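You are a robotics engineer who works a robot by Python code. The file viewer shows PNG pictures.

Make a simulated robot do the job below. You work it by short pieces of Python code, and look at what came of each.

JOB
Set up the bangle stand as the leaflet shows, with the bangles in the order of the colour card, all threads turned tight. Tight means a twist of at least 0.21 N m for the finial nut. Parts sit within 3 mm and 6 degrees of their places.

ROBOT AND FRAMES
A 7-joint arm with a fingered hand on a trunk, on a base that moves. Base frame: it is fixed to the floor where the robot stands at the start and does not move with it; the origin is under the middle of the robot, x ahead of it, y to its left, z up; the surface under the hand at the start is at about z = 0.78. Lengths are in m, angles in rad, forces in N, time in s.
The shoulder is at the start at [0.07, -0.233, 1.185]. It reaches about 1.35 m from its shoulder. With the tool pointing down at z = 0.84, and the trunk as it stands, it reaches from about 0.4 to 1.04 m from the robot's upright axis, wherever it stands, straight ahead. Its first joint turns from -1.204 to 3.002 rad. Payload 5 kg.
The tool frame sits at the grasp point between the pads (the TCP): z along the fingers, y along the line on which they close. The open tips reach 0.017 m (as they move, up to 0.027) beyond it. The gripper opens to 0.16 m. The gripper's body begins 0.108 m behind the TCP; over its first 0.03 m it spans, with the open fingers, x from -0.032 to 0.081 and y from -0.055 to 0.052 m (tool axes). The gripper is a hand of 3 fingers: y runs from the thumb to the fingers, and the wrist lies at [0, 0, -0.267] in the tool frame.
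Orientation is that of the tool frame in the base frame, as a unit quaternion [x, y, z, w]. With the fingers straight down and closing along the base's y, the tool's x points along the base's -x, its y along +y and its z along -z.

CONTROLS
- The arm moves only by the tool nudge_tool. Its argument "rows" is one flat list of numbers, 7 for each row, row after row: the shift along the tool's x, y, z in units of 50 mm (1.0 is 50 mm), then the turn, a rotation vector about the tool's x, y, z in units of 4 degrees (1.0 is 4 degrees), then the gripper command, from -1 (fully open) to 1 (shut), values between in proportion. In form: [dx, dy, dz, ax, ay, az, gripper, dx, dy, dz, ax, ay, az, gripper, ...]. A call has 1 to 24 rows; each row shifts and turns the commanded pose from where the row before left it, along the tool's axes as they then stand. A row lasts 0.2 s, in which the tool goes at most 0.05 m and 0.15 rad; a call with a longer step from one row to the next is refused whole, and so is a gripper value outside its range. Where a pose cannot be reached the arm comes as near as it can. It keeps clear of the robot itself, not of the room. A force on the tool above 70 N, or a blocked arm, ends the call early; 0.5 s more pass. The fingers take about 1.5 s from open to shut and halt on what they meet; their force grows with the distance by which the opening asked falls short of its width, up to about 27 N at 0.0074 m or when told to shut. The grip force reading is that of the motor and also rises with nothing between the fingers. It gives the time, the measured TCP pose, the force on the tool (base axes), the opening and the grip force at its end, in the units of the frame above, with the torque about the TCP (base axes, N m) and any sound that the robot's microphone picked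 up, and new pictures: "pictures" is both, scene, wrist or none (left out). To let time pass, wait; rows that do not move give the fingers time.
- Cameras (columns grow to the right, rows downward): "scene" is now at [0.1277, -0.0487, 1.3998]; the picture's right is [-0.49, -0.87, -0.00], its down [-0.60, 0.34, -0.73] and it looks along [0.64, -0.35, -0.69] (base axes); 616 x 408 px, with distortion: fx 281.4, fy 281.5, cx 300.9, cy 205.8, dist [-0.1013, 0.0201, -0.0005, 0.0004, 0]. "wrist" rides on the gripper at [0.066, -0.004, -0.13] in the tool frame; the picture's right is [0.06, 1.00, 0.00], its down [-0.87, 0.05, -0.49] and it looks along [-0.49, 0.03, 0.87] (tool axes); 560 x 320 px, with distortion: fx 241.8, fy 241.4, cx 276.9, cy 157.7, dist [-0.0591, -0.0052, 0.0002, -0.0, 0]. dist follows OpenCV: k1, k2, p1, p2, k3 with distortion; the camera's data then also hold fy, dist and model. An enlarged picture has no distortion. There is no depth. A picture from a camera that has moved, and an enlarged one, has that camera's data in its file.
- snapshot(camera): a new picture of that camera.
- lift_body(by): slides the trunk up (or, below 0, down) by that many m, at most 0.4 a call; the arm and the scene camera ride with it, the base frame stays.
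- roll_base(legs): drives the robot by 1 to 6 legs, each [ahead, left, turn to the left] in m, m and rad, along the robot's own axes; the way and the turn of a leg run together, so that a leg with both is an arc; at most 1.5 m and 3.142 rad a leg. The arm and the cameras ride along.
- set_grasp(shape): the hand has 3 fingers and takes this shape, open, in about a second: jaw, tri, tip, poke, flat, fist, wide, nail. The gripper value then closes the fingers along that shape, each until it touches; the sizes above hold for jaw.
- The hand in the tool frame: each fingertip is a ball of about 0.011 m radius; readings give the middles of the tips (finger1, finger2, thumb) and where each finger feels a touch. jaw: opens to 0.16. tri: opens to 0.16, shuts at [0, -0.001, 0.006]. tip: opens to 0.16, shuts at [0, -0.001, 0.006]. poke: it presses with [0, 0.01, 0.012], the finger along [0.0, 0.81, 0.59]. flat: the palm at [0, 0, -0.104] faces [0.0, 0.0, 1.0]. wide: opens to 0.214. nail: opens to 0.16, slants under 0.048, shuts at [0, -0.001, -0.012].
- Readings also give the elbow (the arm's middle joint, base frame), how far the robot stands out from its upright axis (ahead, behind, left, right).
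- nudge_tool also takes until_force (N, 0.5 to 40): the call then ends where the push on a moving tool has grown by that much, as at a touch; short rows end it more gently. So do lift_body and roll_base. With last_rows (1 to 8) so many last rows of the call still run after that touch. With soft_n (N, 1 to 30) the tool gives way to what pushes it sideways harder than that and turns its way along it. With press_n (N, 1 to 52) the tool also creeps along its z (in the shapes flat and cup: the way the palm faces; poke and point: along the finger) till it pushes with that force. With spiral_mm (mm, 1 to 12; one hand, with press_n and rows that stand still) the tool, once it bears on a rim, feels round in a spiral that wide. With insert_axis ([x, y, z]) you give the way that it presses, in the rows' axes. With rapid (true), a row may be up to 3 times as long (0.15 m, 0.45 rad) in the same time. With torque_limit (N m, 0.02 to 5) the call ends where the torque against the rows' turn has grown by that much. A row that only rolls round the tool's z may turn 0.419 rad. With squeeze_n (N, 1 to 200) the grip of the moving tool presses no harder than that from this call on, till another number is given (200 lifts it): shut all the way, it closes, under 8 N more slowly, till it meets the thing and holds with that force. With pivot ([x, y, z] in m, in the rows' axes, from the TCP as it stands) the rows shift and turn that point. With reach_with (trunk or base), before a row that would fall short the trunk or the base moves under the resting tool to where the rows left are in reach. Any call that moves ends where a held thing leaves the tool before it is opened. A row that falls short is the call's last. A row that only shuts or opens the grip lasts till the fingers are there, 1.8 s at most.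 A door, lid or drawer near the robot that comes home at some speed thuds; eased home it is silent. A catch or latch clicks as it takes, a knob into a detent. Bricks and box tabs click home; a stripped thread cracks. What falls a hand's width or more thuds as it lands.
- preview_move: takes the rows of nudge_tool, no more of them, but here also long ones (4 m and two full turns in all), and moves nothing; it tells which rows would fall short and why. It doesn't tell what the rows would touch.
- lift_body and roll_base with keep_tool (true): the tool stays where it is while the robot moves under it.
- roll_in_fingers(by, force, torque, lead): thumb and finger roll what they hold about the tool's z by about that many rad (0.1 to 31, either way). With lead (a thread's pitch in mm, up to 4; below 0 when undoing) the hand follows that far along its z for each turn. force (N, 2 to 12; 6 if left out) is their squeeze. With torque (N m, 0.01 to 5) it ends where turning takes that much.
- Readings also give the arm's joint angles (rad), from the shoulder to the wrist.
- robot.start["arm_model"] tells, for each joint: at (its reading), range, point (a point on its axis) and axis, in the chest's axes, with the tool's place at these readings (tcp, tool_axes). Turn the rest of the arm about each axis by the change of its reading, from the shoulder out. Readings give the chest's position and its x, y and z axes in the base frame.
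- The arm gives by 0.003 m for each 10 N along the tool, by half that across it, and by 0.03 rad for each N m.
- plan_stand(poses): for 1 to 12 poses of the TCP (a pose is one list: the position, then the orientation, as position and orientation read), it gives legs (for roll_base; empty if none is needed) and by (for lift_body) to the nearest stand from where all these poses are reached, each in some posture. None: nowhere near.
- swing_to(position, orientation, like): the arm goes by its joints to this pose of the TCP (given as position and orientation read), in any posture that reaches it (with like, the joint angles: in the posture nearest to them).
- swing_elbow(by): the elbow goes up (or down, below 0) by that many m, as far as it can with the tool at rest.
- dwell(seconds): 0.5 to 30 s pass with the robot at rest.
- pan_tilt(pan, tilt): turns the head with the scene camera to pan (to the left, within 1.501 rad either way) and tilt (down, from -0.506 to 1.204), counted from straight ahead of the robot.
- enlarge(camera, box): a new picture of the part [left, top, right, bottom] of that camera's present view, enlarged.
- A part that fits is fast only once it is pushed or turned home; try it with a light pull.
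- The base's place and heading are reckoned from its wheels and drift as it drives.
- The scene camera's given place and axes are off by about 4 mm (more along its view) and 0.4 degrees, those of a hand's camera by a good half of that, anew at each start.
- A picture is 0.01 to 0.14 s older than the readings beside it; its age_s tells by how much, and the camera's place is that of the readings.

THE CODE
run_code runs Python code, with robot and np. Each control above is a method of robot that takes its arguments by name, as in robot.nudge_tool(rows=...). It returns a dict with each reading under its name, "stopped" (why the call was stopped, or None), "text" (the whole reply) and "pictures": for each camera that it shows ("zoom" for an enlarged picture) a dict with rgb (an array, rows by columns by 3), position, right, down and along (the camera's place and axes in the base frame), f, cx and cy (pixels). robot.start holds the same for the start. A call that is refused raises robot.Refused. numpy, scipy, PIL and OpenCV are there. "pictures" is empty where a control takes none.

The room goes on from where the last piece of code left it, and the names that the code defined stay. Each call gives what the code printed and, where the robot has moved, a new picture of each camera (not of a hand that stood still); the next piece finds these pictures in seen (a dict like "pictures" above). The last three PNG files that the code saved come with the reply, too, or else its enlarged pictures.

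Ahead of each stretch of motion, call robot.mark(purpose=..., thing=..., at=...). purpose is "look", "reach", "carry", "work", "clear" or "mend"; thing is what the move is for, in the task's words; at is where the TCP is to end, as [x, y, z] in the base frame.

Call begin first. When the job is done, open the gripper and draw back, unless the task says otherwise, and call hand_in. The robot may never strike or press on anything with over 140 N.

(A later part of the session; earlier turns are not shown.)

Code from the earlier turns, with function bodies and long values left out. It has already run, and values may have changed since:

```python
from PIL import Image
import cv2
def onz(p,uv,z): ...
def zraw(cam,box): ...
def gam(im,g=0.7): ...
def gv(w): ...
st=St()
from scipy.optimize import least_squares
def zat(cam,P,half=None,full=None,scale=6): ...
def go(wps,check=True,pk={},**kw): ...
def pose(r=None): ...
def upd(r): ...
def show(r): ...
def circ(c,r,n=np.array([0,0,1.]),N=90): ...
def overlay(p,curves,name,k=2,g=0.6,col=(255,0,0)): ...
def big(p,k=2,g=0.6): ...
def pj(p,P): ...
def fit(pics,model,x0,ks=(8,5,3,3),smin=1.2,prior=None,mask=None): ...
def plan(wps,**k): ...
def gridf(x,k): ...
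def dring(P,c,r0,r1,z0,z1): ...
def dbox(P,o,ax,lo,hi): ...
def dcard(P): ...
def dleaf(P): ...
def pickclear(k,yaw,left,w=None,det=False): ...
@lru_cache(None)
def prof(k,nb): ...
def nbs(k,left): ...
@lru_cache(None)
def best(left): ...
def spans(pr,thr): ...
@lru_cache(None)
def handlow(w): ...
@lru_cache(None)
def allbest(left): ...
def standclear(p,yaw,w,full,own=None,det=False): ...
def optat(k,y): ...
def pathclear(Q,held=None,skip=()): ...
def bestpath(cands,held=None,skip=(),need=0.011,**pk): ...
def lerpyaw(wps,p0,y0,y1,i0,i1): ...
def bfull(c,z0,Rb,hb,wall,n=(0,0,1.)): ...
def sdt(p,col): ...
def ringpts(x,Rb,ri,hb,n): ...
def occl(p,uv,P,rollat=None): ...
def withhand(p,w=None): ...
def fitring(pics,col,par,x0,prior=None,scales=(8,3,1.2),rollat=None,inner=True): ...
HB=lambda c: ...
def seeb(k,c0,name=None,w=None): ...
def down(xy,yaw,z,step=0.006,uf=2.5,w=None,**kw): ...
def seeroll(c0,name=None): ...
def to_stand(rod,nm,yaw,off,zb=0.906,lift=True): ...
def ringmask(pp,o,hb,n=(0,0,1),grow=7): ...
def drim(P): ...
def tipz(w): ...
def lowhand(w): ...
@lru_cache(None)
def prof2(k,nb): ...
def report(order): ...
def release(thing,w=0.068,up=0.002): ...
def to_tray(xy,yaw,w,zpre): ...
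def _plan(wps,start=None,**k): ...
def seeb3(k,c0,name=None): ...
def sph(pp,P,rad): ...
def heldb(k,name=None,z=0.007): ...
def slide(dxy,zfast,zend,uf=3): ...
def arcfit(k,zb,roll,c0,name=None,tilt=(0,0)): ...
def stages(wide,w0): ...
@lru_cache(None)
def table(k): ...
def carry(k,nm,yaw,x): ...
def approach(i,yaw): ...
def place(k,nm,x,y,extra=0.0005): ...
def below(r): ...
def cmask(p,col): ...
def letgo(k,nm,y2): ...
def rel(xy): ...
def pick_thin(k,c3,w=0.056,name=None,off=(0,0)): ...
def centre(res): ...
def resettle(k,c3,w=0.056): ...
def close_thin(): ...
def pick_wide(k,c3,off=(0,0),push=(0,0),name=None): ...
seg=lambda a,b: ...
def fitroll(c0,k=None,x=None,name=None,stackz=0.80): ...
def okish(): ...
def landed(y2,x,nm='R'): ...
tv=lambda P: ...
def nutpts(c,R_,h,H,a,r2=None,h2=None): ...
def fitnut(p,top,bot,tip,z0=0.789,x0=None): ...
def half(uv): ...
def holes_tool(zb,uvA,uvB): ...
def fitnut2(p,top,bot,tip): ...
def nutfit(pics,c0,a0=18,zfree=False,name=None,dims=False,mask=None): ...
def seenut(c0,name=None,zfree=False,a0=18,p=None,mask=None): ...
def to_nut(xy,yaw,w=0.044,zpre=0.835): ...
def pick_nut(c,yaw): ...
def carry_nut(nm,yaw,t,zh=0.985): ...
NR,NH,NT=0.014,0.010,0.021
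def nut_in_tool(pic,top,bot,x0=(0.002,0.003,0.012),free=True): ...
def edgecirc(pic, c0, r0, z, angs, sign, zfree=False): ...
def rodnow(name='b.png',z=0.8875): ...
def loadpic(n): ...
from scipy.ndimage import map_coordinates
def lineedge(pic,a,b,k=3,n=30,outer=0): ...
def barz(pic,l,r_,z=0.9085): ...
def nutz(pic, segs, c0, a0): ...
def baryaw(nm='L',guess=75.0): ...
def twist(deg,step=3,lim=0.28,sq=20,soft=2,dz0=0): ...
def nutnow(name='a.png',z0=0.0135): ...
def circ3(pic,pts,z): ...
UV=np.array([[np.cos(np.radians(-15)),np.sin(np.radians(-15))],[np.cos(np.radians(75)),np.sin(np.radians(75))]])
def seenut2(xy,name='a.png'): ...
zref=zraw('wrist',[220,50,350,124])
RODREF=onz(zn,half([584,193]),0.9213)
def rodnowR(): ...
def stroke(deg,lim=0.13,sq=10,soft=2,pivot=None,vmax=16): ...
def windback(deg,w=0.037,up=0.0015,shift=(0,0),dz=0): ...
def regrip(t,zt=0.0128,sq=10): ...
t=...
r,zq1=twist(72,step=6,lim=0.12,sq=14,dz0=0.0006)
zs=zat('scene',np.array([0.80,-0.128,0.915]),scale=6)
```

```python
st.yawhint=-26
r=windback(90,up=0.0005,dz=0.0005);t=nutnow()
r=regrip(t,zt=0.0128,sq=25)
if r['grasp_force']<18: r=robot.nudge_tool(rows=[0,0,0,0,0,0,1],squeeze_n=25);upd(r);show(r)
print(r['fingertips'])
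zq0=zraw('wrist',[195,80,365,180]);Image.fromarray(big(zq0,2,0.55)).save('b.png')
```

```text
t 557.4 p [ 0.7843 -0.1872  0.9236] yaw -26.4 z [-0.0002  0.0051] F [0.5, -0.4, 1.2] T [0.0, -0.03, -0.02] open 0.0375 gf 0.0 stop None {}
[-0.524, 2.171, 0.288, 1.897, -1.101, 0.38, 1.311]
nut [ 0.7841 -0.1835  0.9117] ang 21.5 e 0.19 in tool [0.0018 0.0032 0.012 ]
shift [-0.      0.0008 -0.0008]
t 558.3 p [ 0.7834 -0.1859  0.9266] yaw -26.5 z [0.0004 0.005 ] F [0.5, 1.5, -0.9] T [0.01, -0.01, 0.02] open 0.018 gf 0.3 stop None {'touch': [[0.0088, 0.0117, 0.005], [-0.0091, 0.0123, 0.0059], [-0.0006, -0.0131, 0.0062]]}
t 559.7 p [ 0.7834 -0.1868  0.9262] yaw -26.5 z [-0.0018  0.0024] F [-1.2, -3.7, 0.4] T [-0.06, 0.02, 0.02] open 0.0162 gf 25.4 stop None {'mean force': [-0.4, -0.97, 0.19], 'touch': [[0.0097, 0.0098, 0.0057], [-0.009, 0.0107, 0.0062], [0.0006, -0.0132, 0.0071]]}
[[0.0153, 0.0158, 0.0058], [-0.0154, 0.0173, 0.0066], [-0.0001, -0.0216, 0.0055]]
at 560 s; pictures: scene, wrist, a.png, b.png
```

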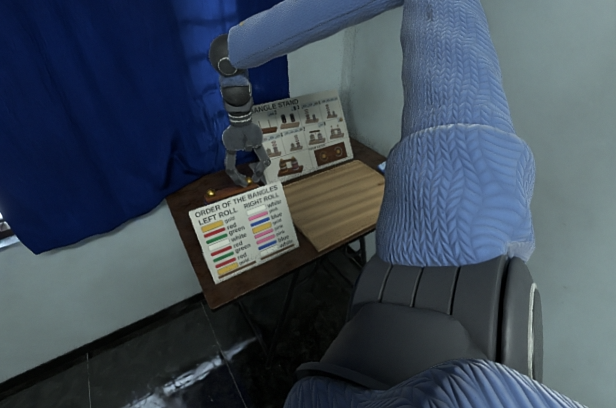

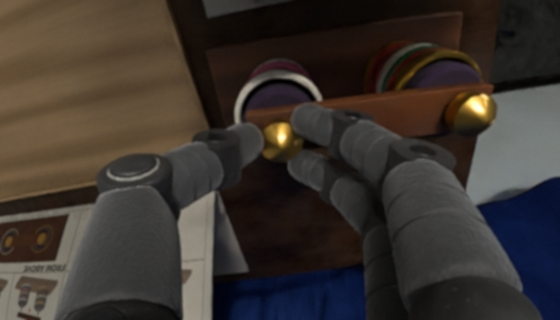

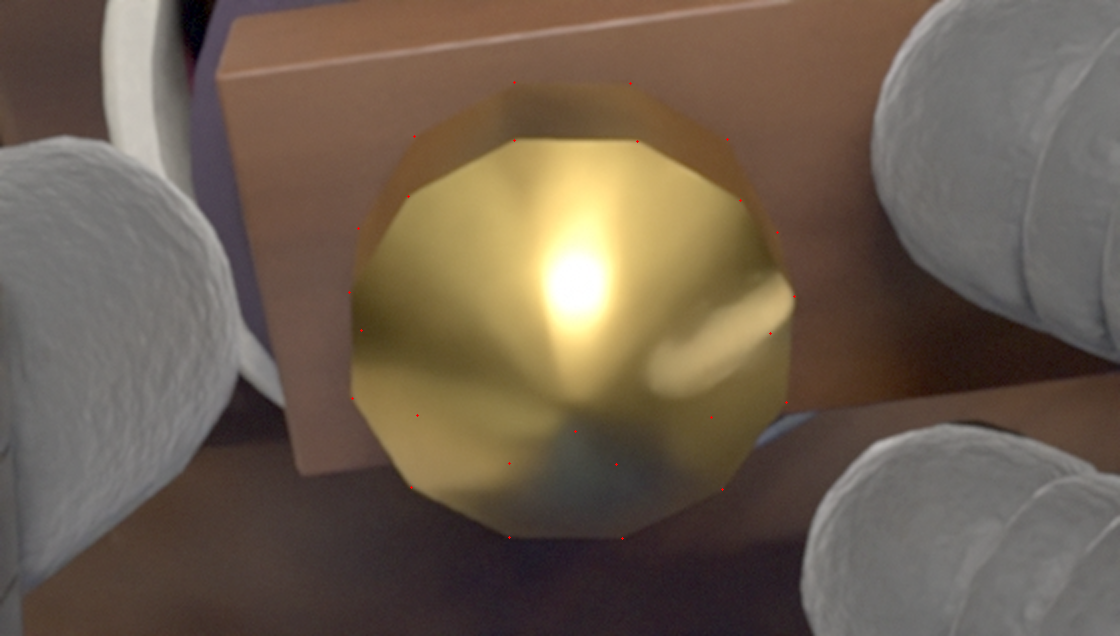

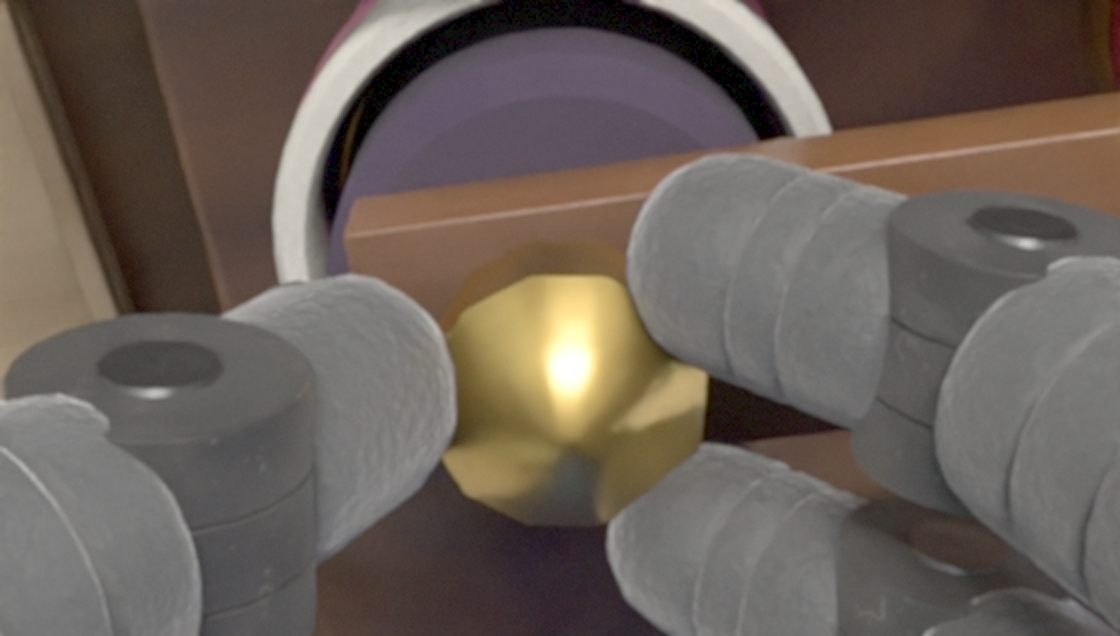

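```python
r,zq1=twist(30,step=2.5,lim=0.28,sq=25,dz0=0.0003)
zs=zat('scene',np.array([0.80,-0.128,0.915]),scale=6);Image.fromarray(big(zs,2,0.6)).save('c.png')
```

```text
t 563.6 p [ 0.783  -0.187   0.9266] yaw -55.7 z [-0.0004  0.0049] F [-3.1, 0.1, -0.7] T [-0.03, 0.03, 0.23] open 0.0162 gf 24.9 stop None {'touch': [[0.0097, 0.0114, 0.0065], [-0.0098, 0.0113, 0.0058], [-0.0002, -0.0124, 0.006]]}
[[0.0153, 0.0158, 0.0058], [-0.0154, 0.0173, 0.0066], [-0.0005, -0.0204, 0.0042]]
at 564 s; pictures: scene, wrist, a.png, c.png
```

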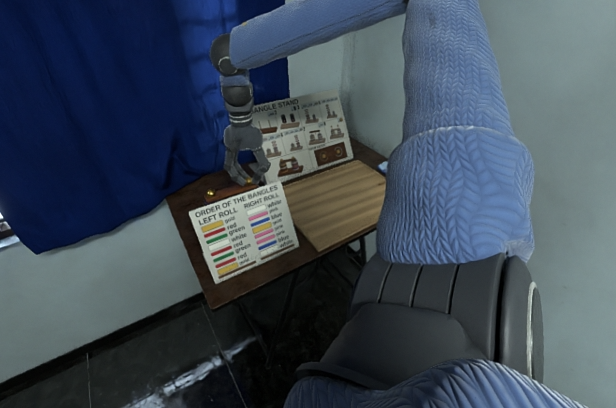

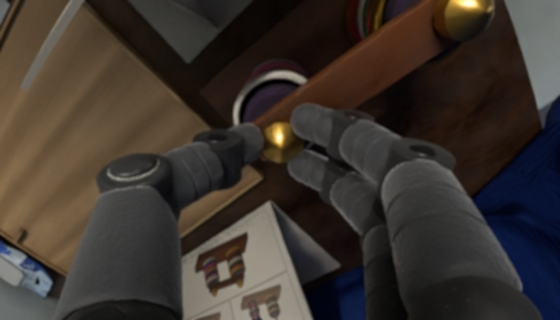

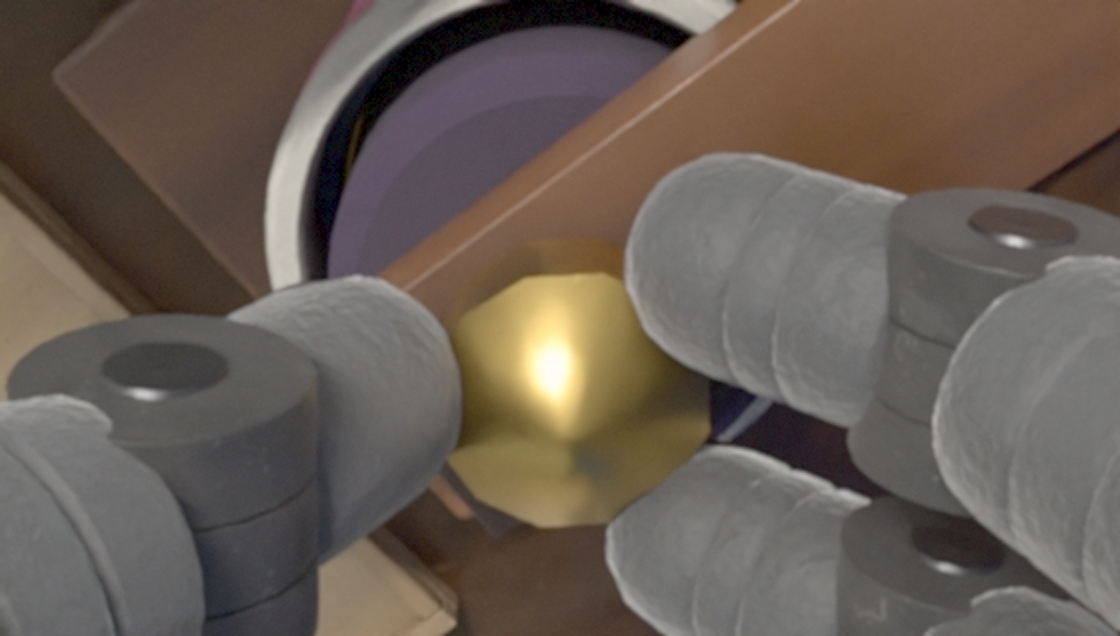

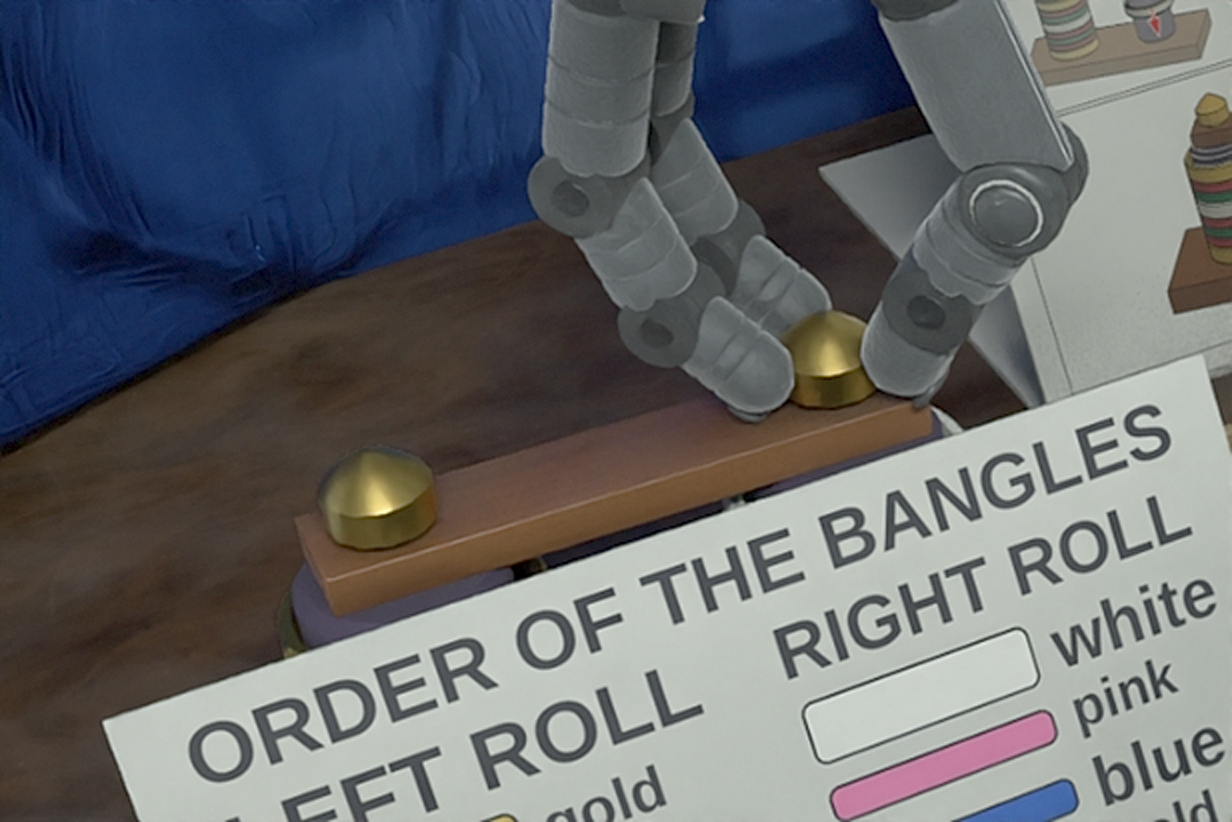

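```python
r,zq1=twist(14,step=2,lim=0.10,sq=25)
print([k_ for k_ in r if 'sound' in k_ or 'hear' in k_])
zs=zat('scene',np.array([0.80,-0.128,0.915]),scale=6);Image.fromarray(big(zs,2,0.6)).save('c.png')
```

```text
t 565.3 p [ 0.783  -0.1868  0.9255] yaw -69.9 z [0.0003 0.006 ] F [0.6, 0.3, 0.8] T [-0.03, 0.04, 0.26] open 0.0162 gf 25.0 stop None {'touch': [[0.0106, 0.0108, 0.0061], [-0.0103, 0.0109, 0.005], [0.0011, -0.0112, 0.0058]]}
[[0.0153, 0.0158, 0.0058], [-0.0154, 0.0173, 0.0066], [-0.0005, -0.0204, 0.0042]]
[]
at 565 s; pictures: scene, wrist, a.png, c.png
```

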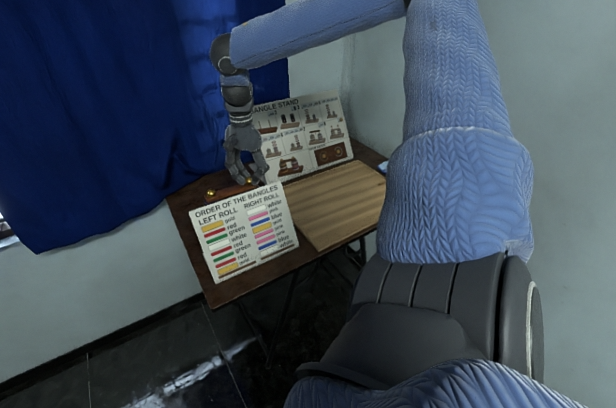

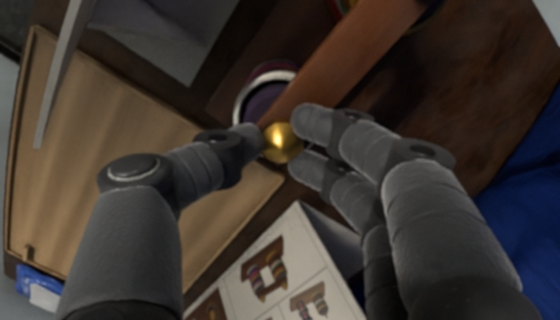

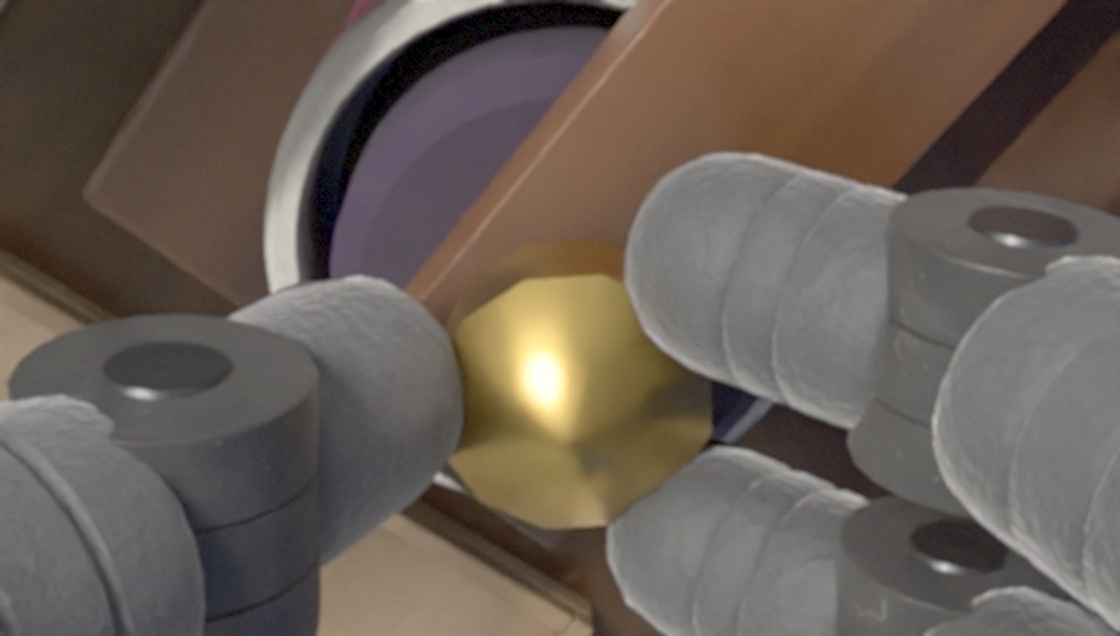

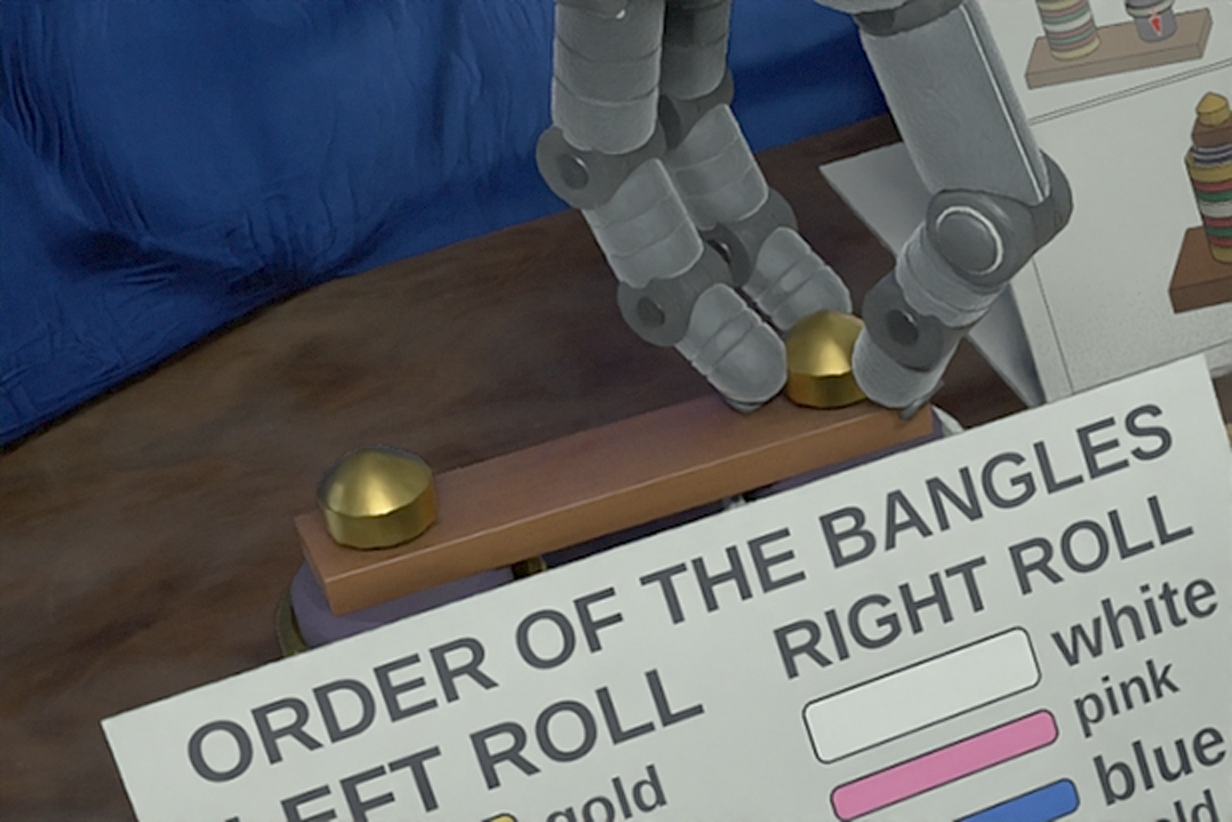

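```python
r,zq1=twist(10,step=2,lim=0.10,sq=25)
print([k_ for k_ in r if 'sound' in k_ or 'hear' in k_])
zs=zat('scene',np.array([0.80,-0.128,0.915]),scale=6);Image.fromarray(big(zs,2,0.6)).save('c.png')
```

```text
t 566.7 p [ 0.7828 -0.1874  0.9258] yaw -79.8 z [0.0049 0.0046] F [-0.8, 2.8, -0.1] T [-0.01, 0.07, 0.31] open 0.0162 gf 25.4 stop None {'touch': [[0.0099, 0.011, 0.0061], [-0.0102, 0.0116, 0.006], [0.001, -0.0112, 0.0059]]}
[[0.0153, 0.0158, 0.0058], [-0.0154, 0.0173, 0.0066], [-0.0005, -0.0204, 0.0042]]
[]
at 567 s; pictures: scene, wrist, a.png, c.png
```

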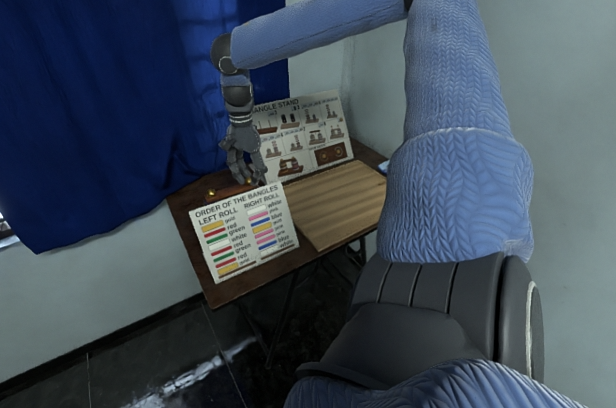

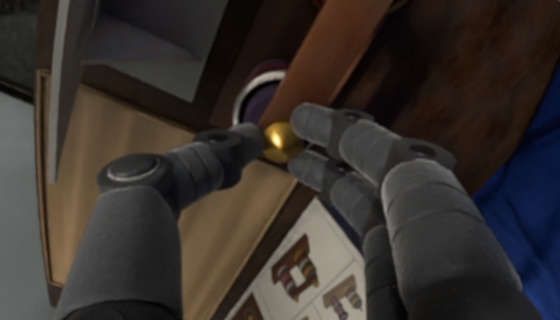

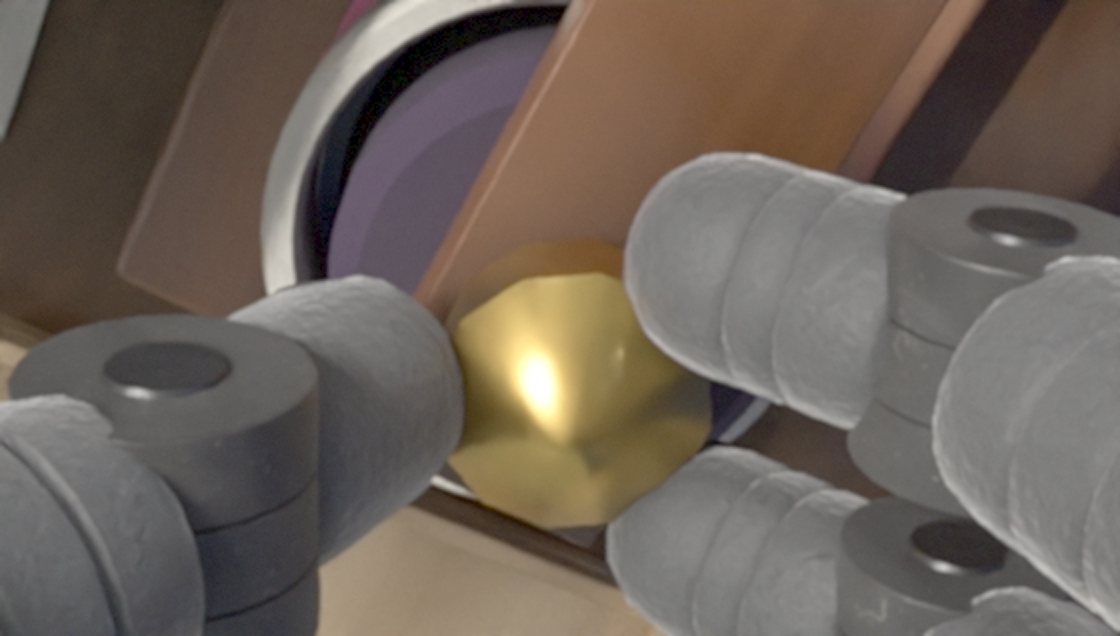

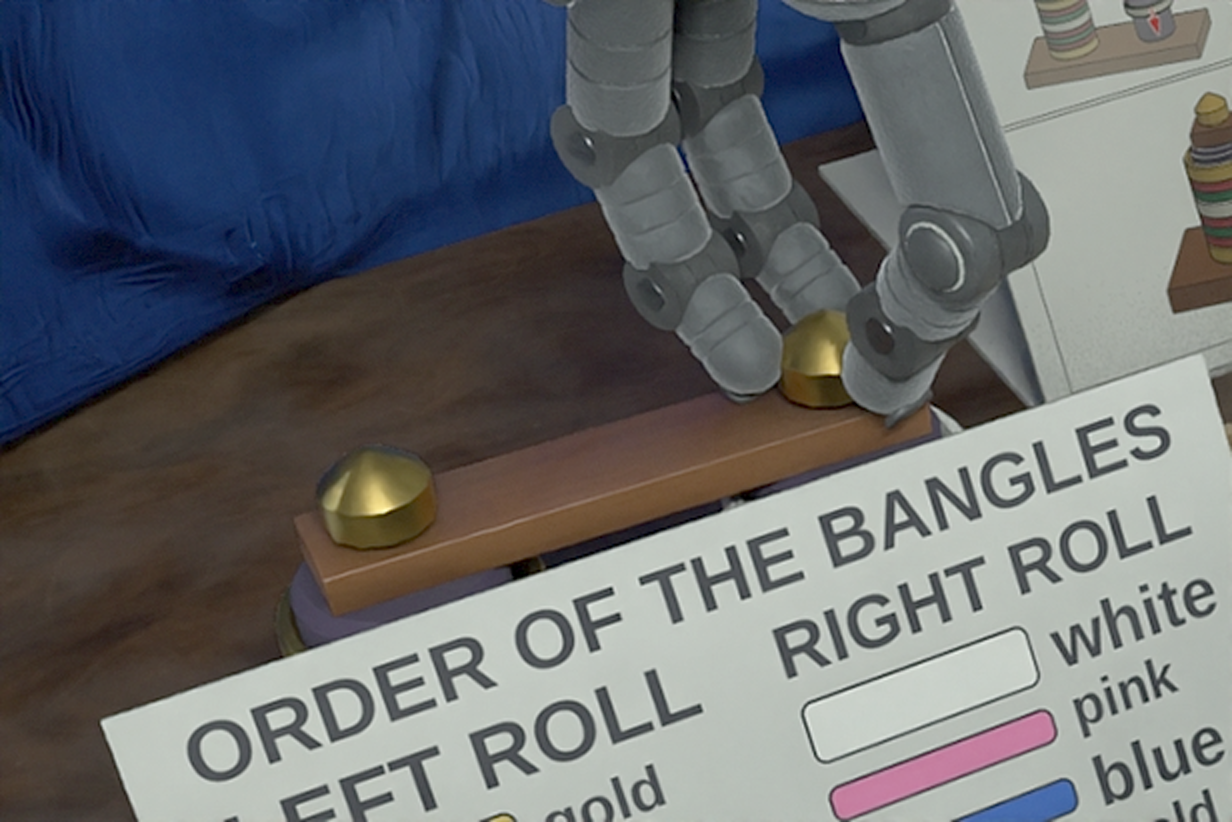

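```python
p,R=pose();robot.mark(purpose='clear',thing='right finial nut',at=[0.80,0.0,1.02])
r=robot.nudge_tool(rows=[0,0,0,0,0,0,gv(0.046)]*2);upd(r);show(r);st.w=0.046
p,R=pose();st.cp=p.copy();st.cR=R.copy()
t=nutnow('b.png');NUTR=p+R@t
zR2=zraw('wrist',[205,52,355,170]);Image.fromarray(big(zR2,2,0.5)).save('a.png')
zR3=zraw('wrist',[215,52,345,126]);Image.fromarray(big(zR3,2,0.5)).save('c.png')
```

```text
t 568.1 p [ 0.7816 -0.1865  0.926 ] yaw -80.5 z [0.0048 0.0068] F [0.2, 0.3, -0.1] T [-0.03, 0.0, -0.01] open 0.0471 gf 0.1 stop None {'mean force': [-0.12, 1.22, -0.38]}
nut [ 0.7848 -0.1844  0.913 ] ang 4.2 e 0.15 in tool [0.0014 0.0034 0.0131]
at 568 s; pictures: scene, wrist, b.png, a.png, c.png
```

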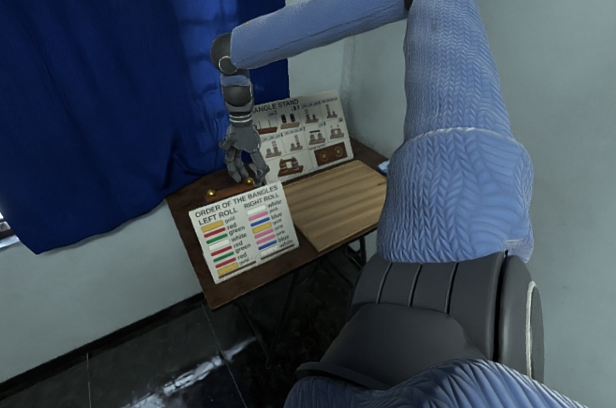

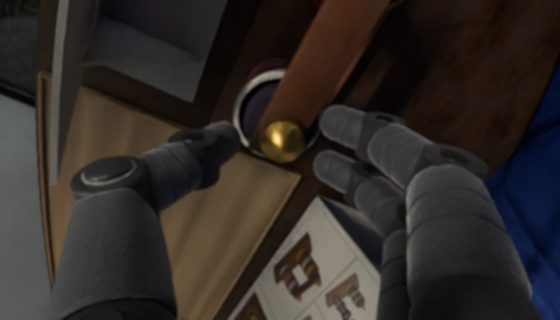

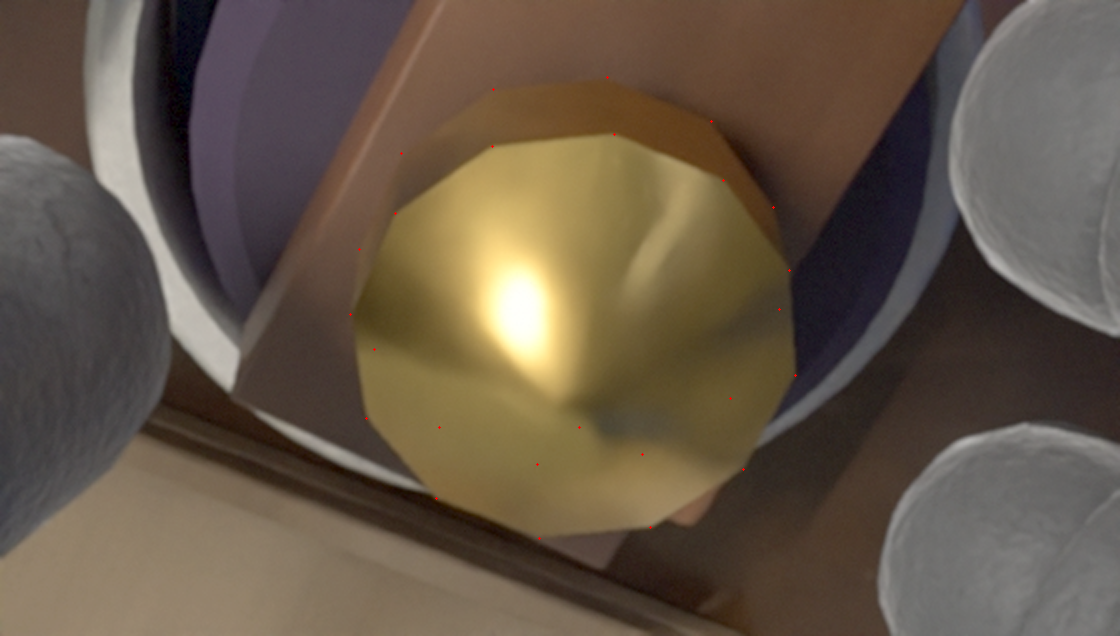

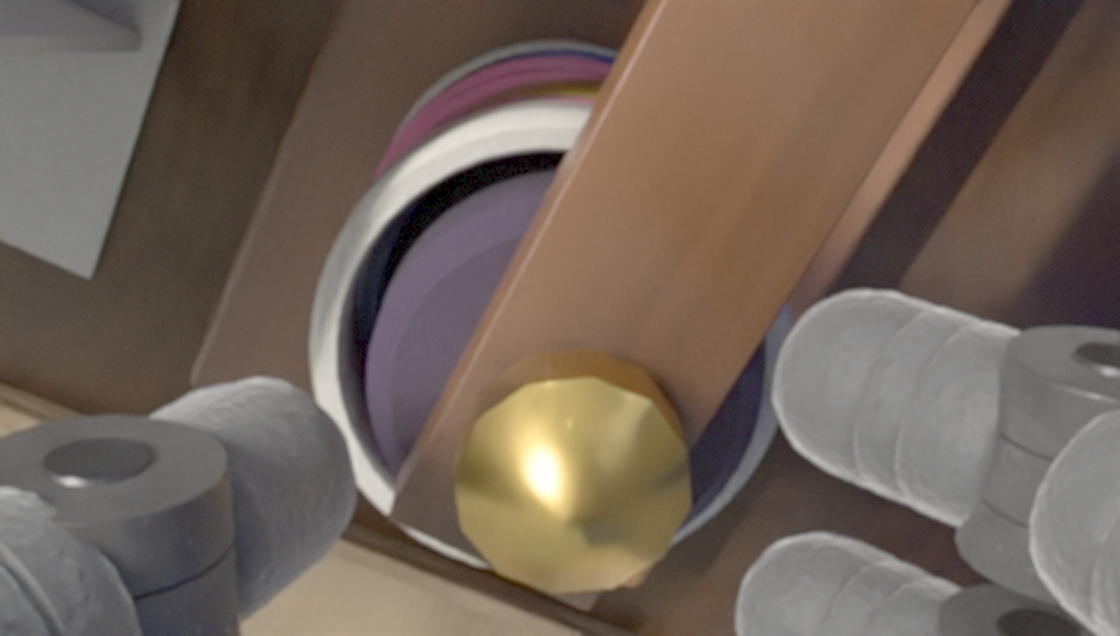

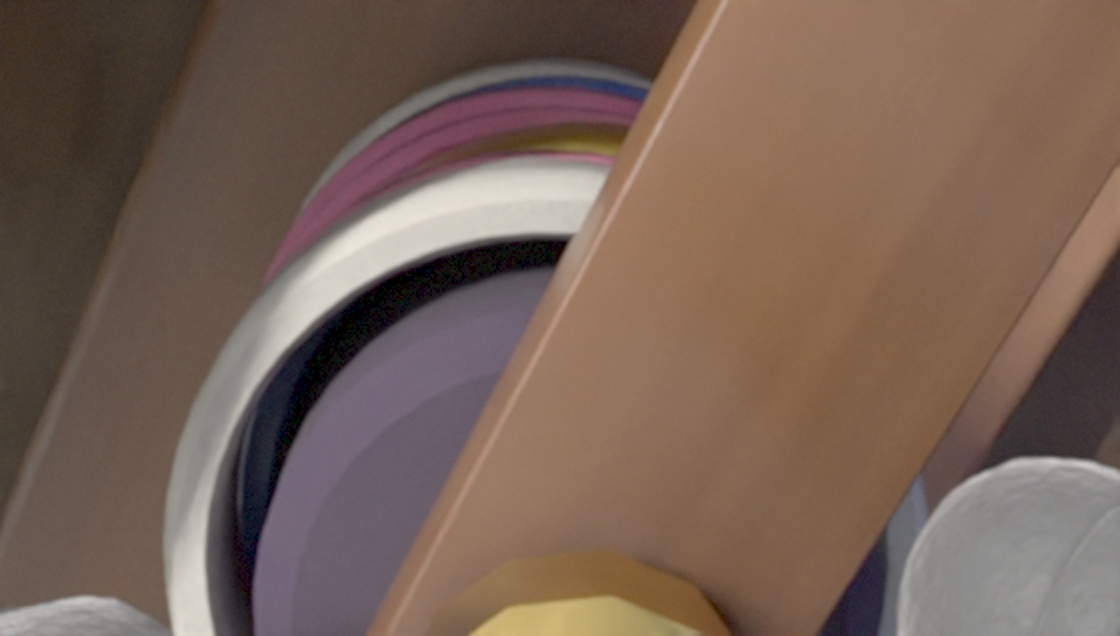

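```python
def ringfit(pic,c0,angs,sign=1,z=0.8875,name=None):
    e,m,P=edgecirc(pic,c0,0.030,z,angs,sign)
    for it in range(2):
        g=cv2.GaussianBlur(gam(pic['rgb'],0.55).astype(np.float32),(0,0),0.7).sum(2);P=[]
        for a in np.radians(angs):
            rr=np.linspace(e[2]-0.0012,e[2]+0.0012,41);Q=np.c_[e[0]+rr*np.cos(a),e[1]+rr*np.sin(a),np.full(41,z)];uv=pj(pic,Q)
            d=sign*np.gradient(map_coordinates(g,[uv[:,1],uv[:,0]],order=3));w=np.maximum(d-0.6*d.max(),1e-9);P.append((Q*w[:,None]).sum(0)/w.sum())
        P=np.array(P);e=least_squares(lambda x:np.linalg.norm(P[:,:2]-x[:2],axis=1)-x[2],e,loss='cauchy',f_scale=0.0002,x_scale=0.001).x
    if name: overlay(pic,[P],name,g=0.5)
    cam=np.array(pic['position']);s=0.03/e[2];c=cam+(np.r_[e[:2],z]-cam)*s
    return e,c
cam=99.5;A2=cam+np.r_[np.arange(0,125,4),np.arange(-125,-78,4)]
e,c=ringfit(zR2,NUTR[:2]-UV[0]*0.002,A2,name='a.png');print('ring at z .8875',UV@(e[:2]-NUTR[:2]),e[2],'scaled',c,UV@(c[:2]-NUTR[:2]))
e=circ3(zR3,[(500,375),(420,405),(350,465),(305,540),(292,620)],0.8955);print('roll top',UV@(e[:2]-NUTR[:2]),e[2])
P=onz(zR3,half([(500,375),(420,405),(350,465),(305,540),(292,620)]),0.8955);s=least_squares(lambda x:np.linalg.norm(P[:,:2]-x,axis=1)-0.0226,NUTR[:2],x_scale=0.001);print('roll top r fixed',UV@(s.x-NUTR[:2]))
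e,c=ringfit(zref,RODREF,24.7+np.r_[np.arange(-85,10,3),np.arange(98,130,3)],name='b.png');print('earlier',UV@(e[:2]-RODREF[:2]),e[2],c,UV@(c[:2]-RODREF[:2]))
```

```text
ring at z .8875 [-0.0021  0.0005] 0.030286007910193768 scaled [ 0.7828 -0.1828  0.8891] [-0.0024  0.001 ]
roll top [-0.0012 -0.0004] 0.02248655518348509
roll top r fixed [-0.0011 -0.0004]
earlier [-0.0023  0.0005] 0.029783752108207284 [ 0.7835 -0.1855  0.8859] [-0.0026  0.0002]
at 568 s; pictures: a.png, b.png
```

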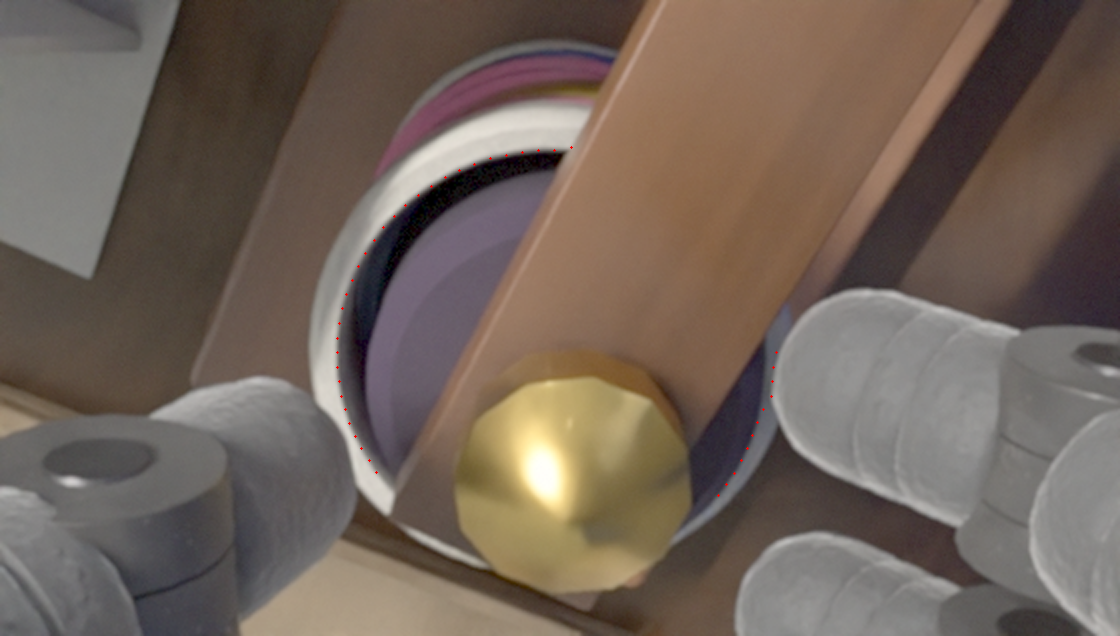

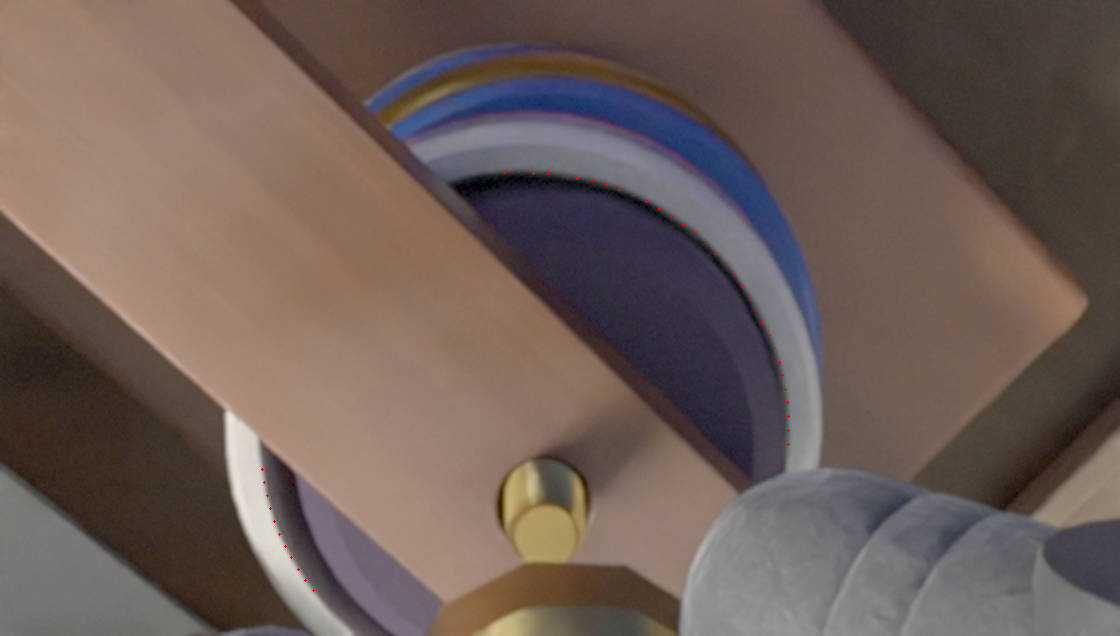

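```python
p=st.cp.copy();st.yawhint=-80;print(st.yaw)
E=(0.843,0.04,1.03);robot.mark(purpose='clear',thing='bangle stand',at=list(E))
wps=[((p[0],p[1],1.0),-82,0.06,0.035),(E,-100,0.16)]
seq,Q=plan(wps);print(pathclear(Q,skip=('R',)),Q.round(3))
r=go(wps);print(r['fingertips'])
zA=zat('wrist',np.array([0.803,-0.12,0.86]),scale=3.2);Image.fromarray(big(zA,2,0.5)).save('a.png')
zB=zat('wrist',np.array([0.7843,-0.1853,0.85]),scale=6);Image.fromarray(big(zB,2,0.5)).save('b.png')
zC=zat('wrist',np.array([0.8163,-0.0697,0.85]),scale=5);Image.fromarray(big(zC,2,0.5)).save('c.png')
```

```text
-80.48850986197758
{'card': np.float64(0.03859724388451491), 'leaf': np.float64(0.13939366869201822), 'L': np.float64(0.06424379078847929), 'R': np.float64(0.05716713393622046)} [[   0.782   -0.186    0.94   -80.765    0.049]
 [   0.782   -0.186    0.967  -81.33     0.054]
 [   0.787   -0.168    1.     -83.439    0.068]
 [   0.798   -0.126    1.008  -86.767    0.086]
 [   0.809   -0.085    1.013  -90.089    0.105]
 [   0.82    -0.044    1.019  -93.302    0.123]
 [   0.829   -0.011    1.023  -95.934    0.137]
 [   0.836    0.014    1.027  -97.927    0.148]
 [   0.841    0.031    1.029  -99.282    0.156]
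 [   0.843    0.04     1.03  -100.       0.16 ]]
10 rows; err [ 0.0005  0.0009 -0.0015] t 570.6 p [0.8435 0.0409 1.0285] yaw -100.0 z [ 0.0011 -0.0003] F [-0.5, 0.6, 0.0] T [-0.03, -0.02, 0.01] open 0.1595 gf 0.0 stop None {}
[[0.015, 0.0898, 0.0072], [-0.0145, 0.0893, 0.0069], [0.0005, -0.0922, 0.0049]]
at 571 s; pictures: scene, wrist, a.png, b.png, c.png
```

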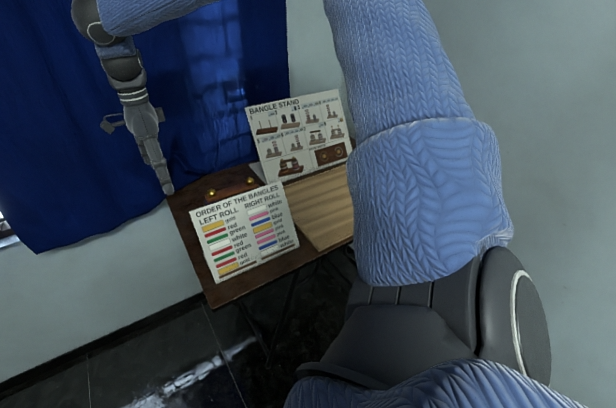

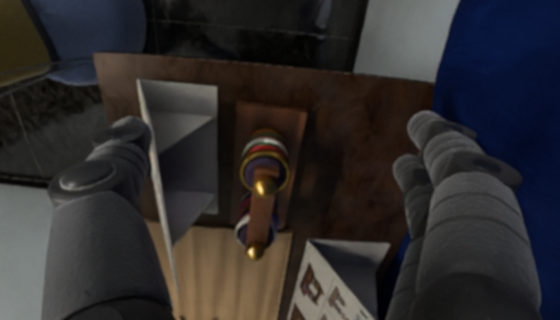

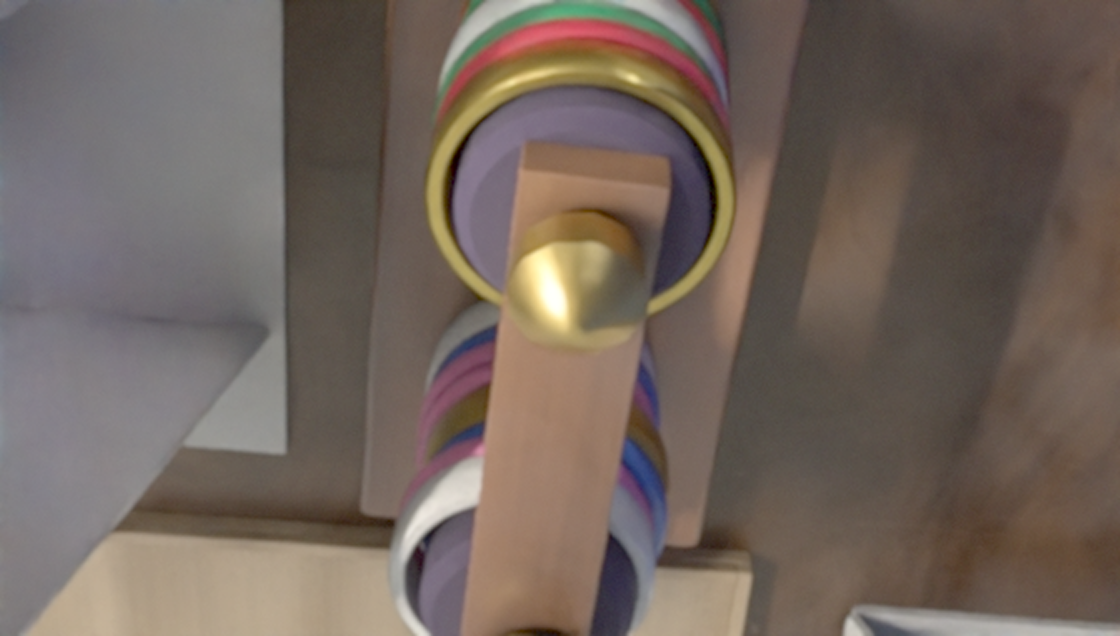

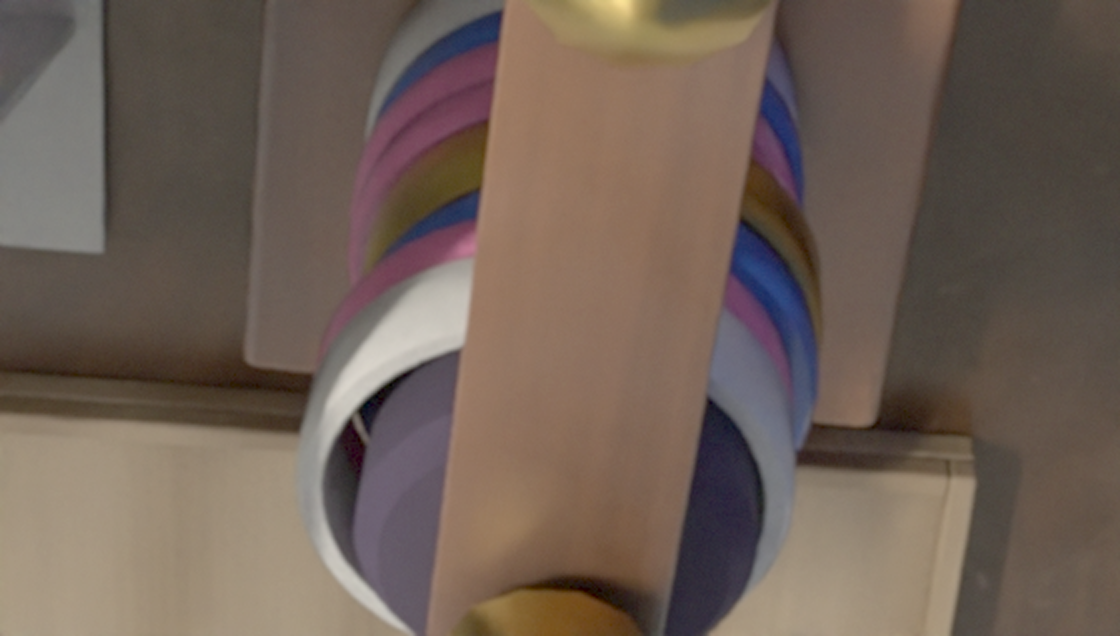

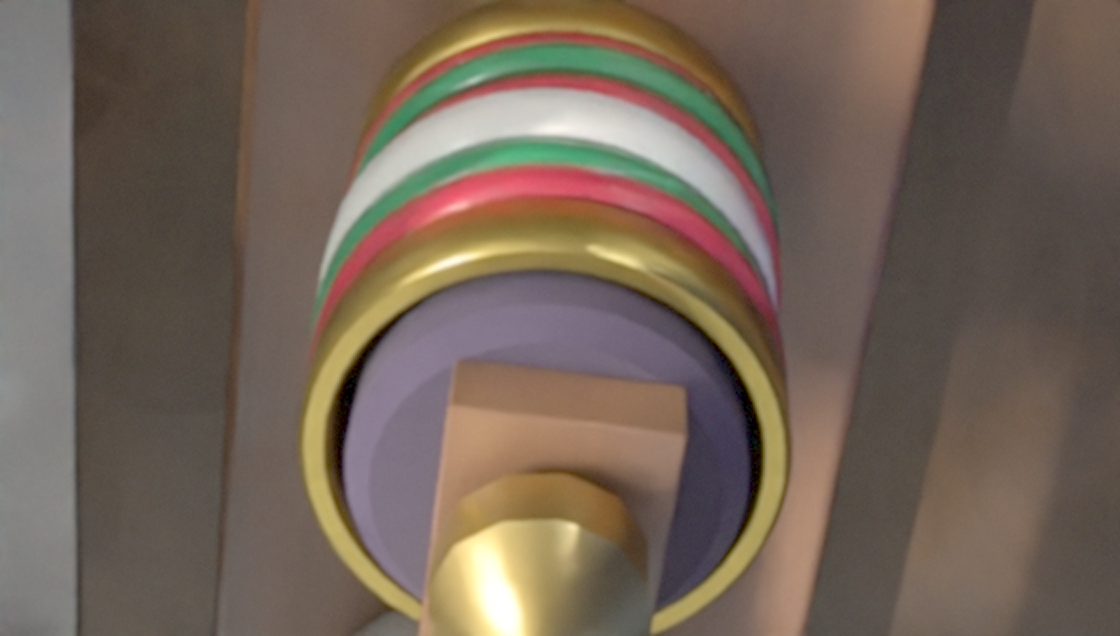

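```python
zD=zat('wrist',np.array([0.7843,-0.1853,0.875]),scale=4);
def nutat(c0):
    zq=zat('wrist',c0+[0,0,0.008],scale=6);best=None
    for a0 in (0,10,20):
        def model(x,pic):
            B_,T_,A_=nutpts(np.r_[x[:2],c0[2]],NR,NH,NT,x[2]*50);return [np.vstack([B_,T_,A_])]
        x,e,M=fit([zq],model,[*c0[:2],np.radians(a0)/50],ks=(10,6,3,2))
        if best is None or e<best[1]: best=(x,e)
    print(best);return best[0][:2]
nR=nutat(np.array([0.786,-0.183,0.9128]));nL=nutat(np.array([0.818,-0.0675,0.9128]));print(np.linalg.norm(nR-nL))
HR=[0.014,0.008,0.008,0.008,0.014,0.008,0.008,0.014]
zs_=0.8055+np.r_[0,np.cumsum(HR)]
overlay(zB,[circ([*nR,(zs_[i]+zs_[i+1])/2],0.034,N=90) for i in range(8)],'a.png',g=0.5)
overlay(zC,[circ([*nL,(zs_[i]+zs_[i+1])/2],0.034,N=90) for i in range(8)],'b.png',g=0.5)
print('px per mm (2x)',np.linalg.norm(np.diff(pj(zB,np.array([[*nR,0.85],[*(nR+UV[0]*0.001),0.85]])),axis=0))*2,np.linalg.norm(np.diff(pj(zC,np.array([[*nL,0.85],[*(nL+UV[0]*0.001),0.85]])),axis=0))*2)
```

```text
(array([ 0.7866, -0.1852,  0.0117]), 0.23854655378804213)
(array([ 0.8182, -0.0679,  0.0038]), 0.43192053270624314)
0.12148168168835172
px per mm (2x) 6.802134092212617 6.7020099407082565
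at 571 s; pictures: a.png, b.png
```

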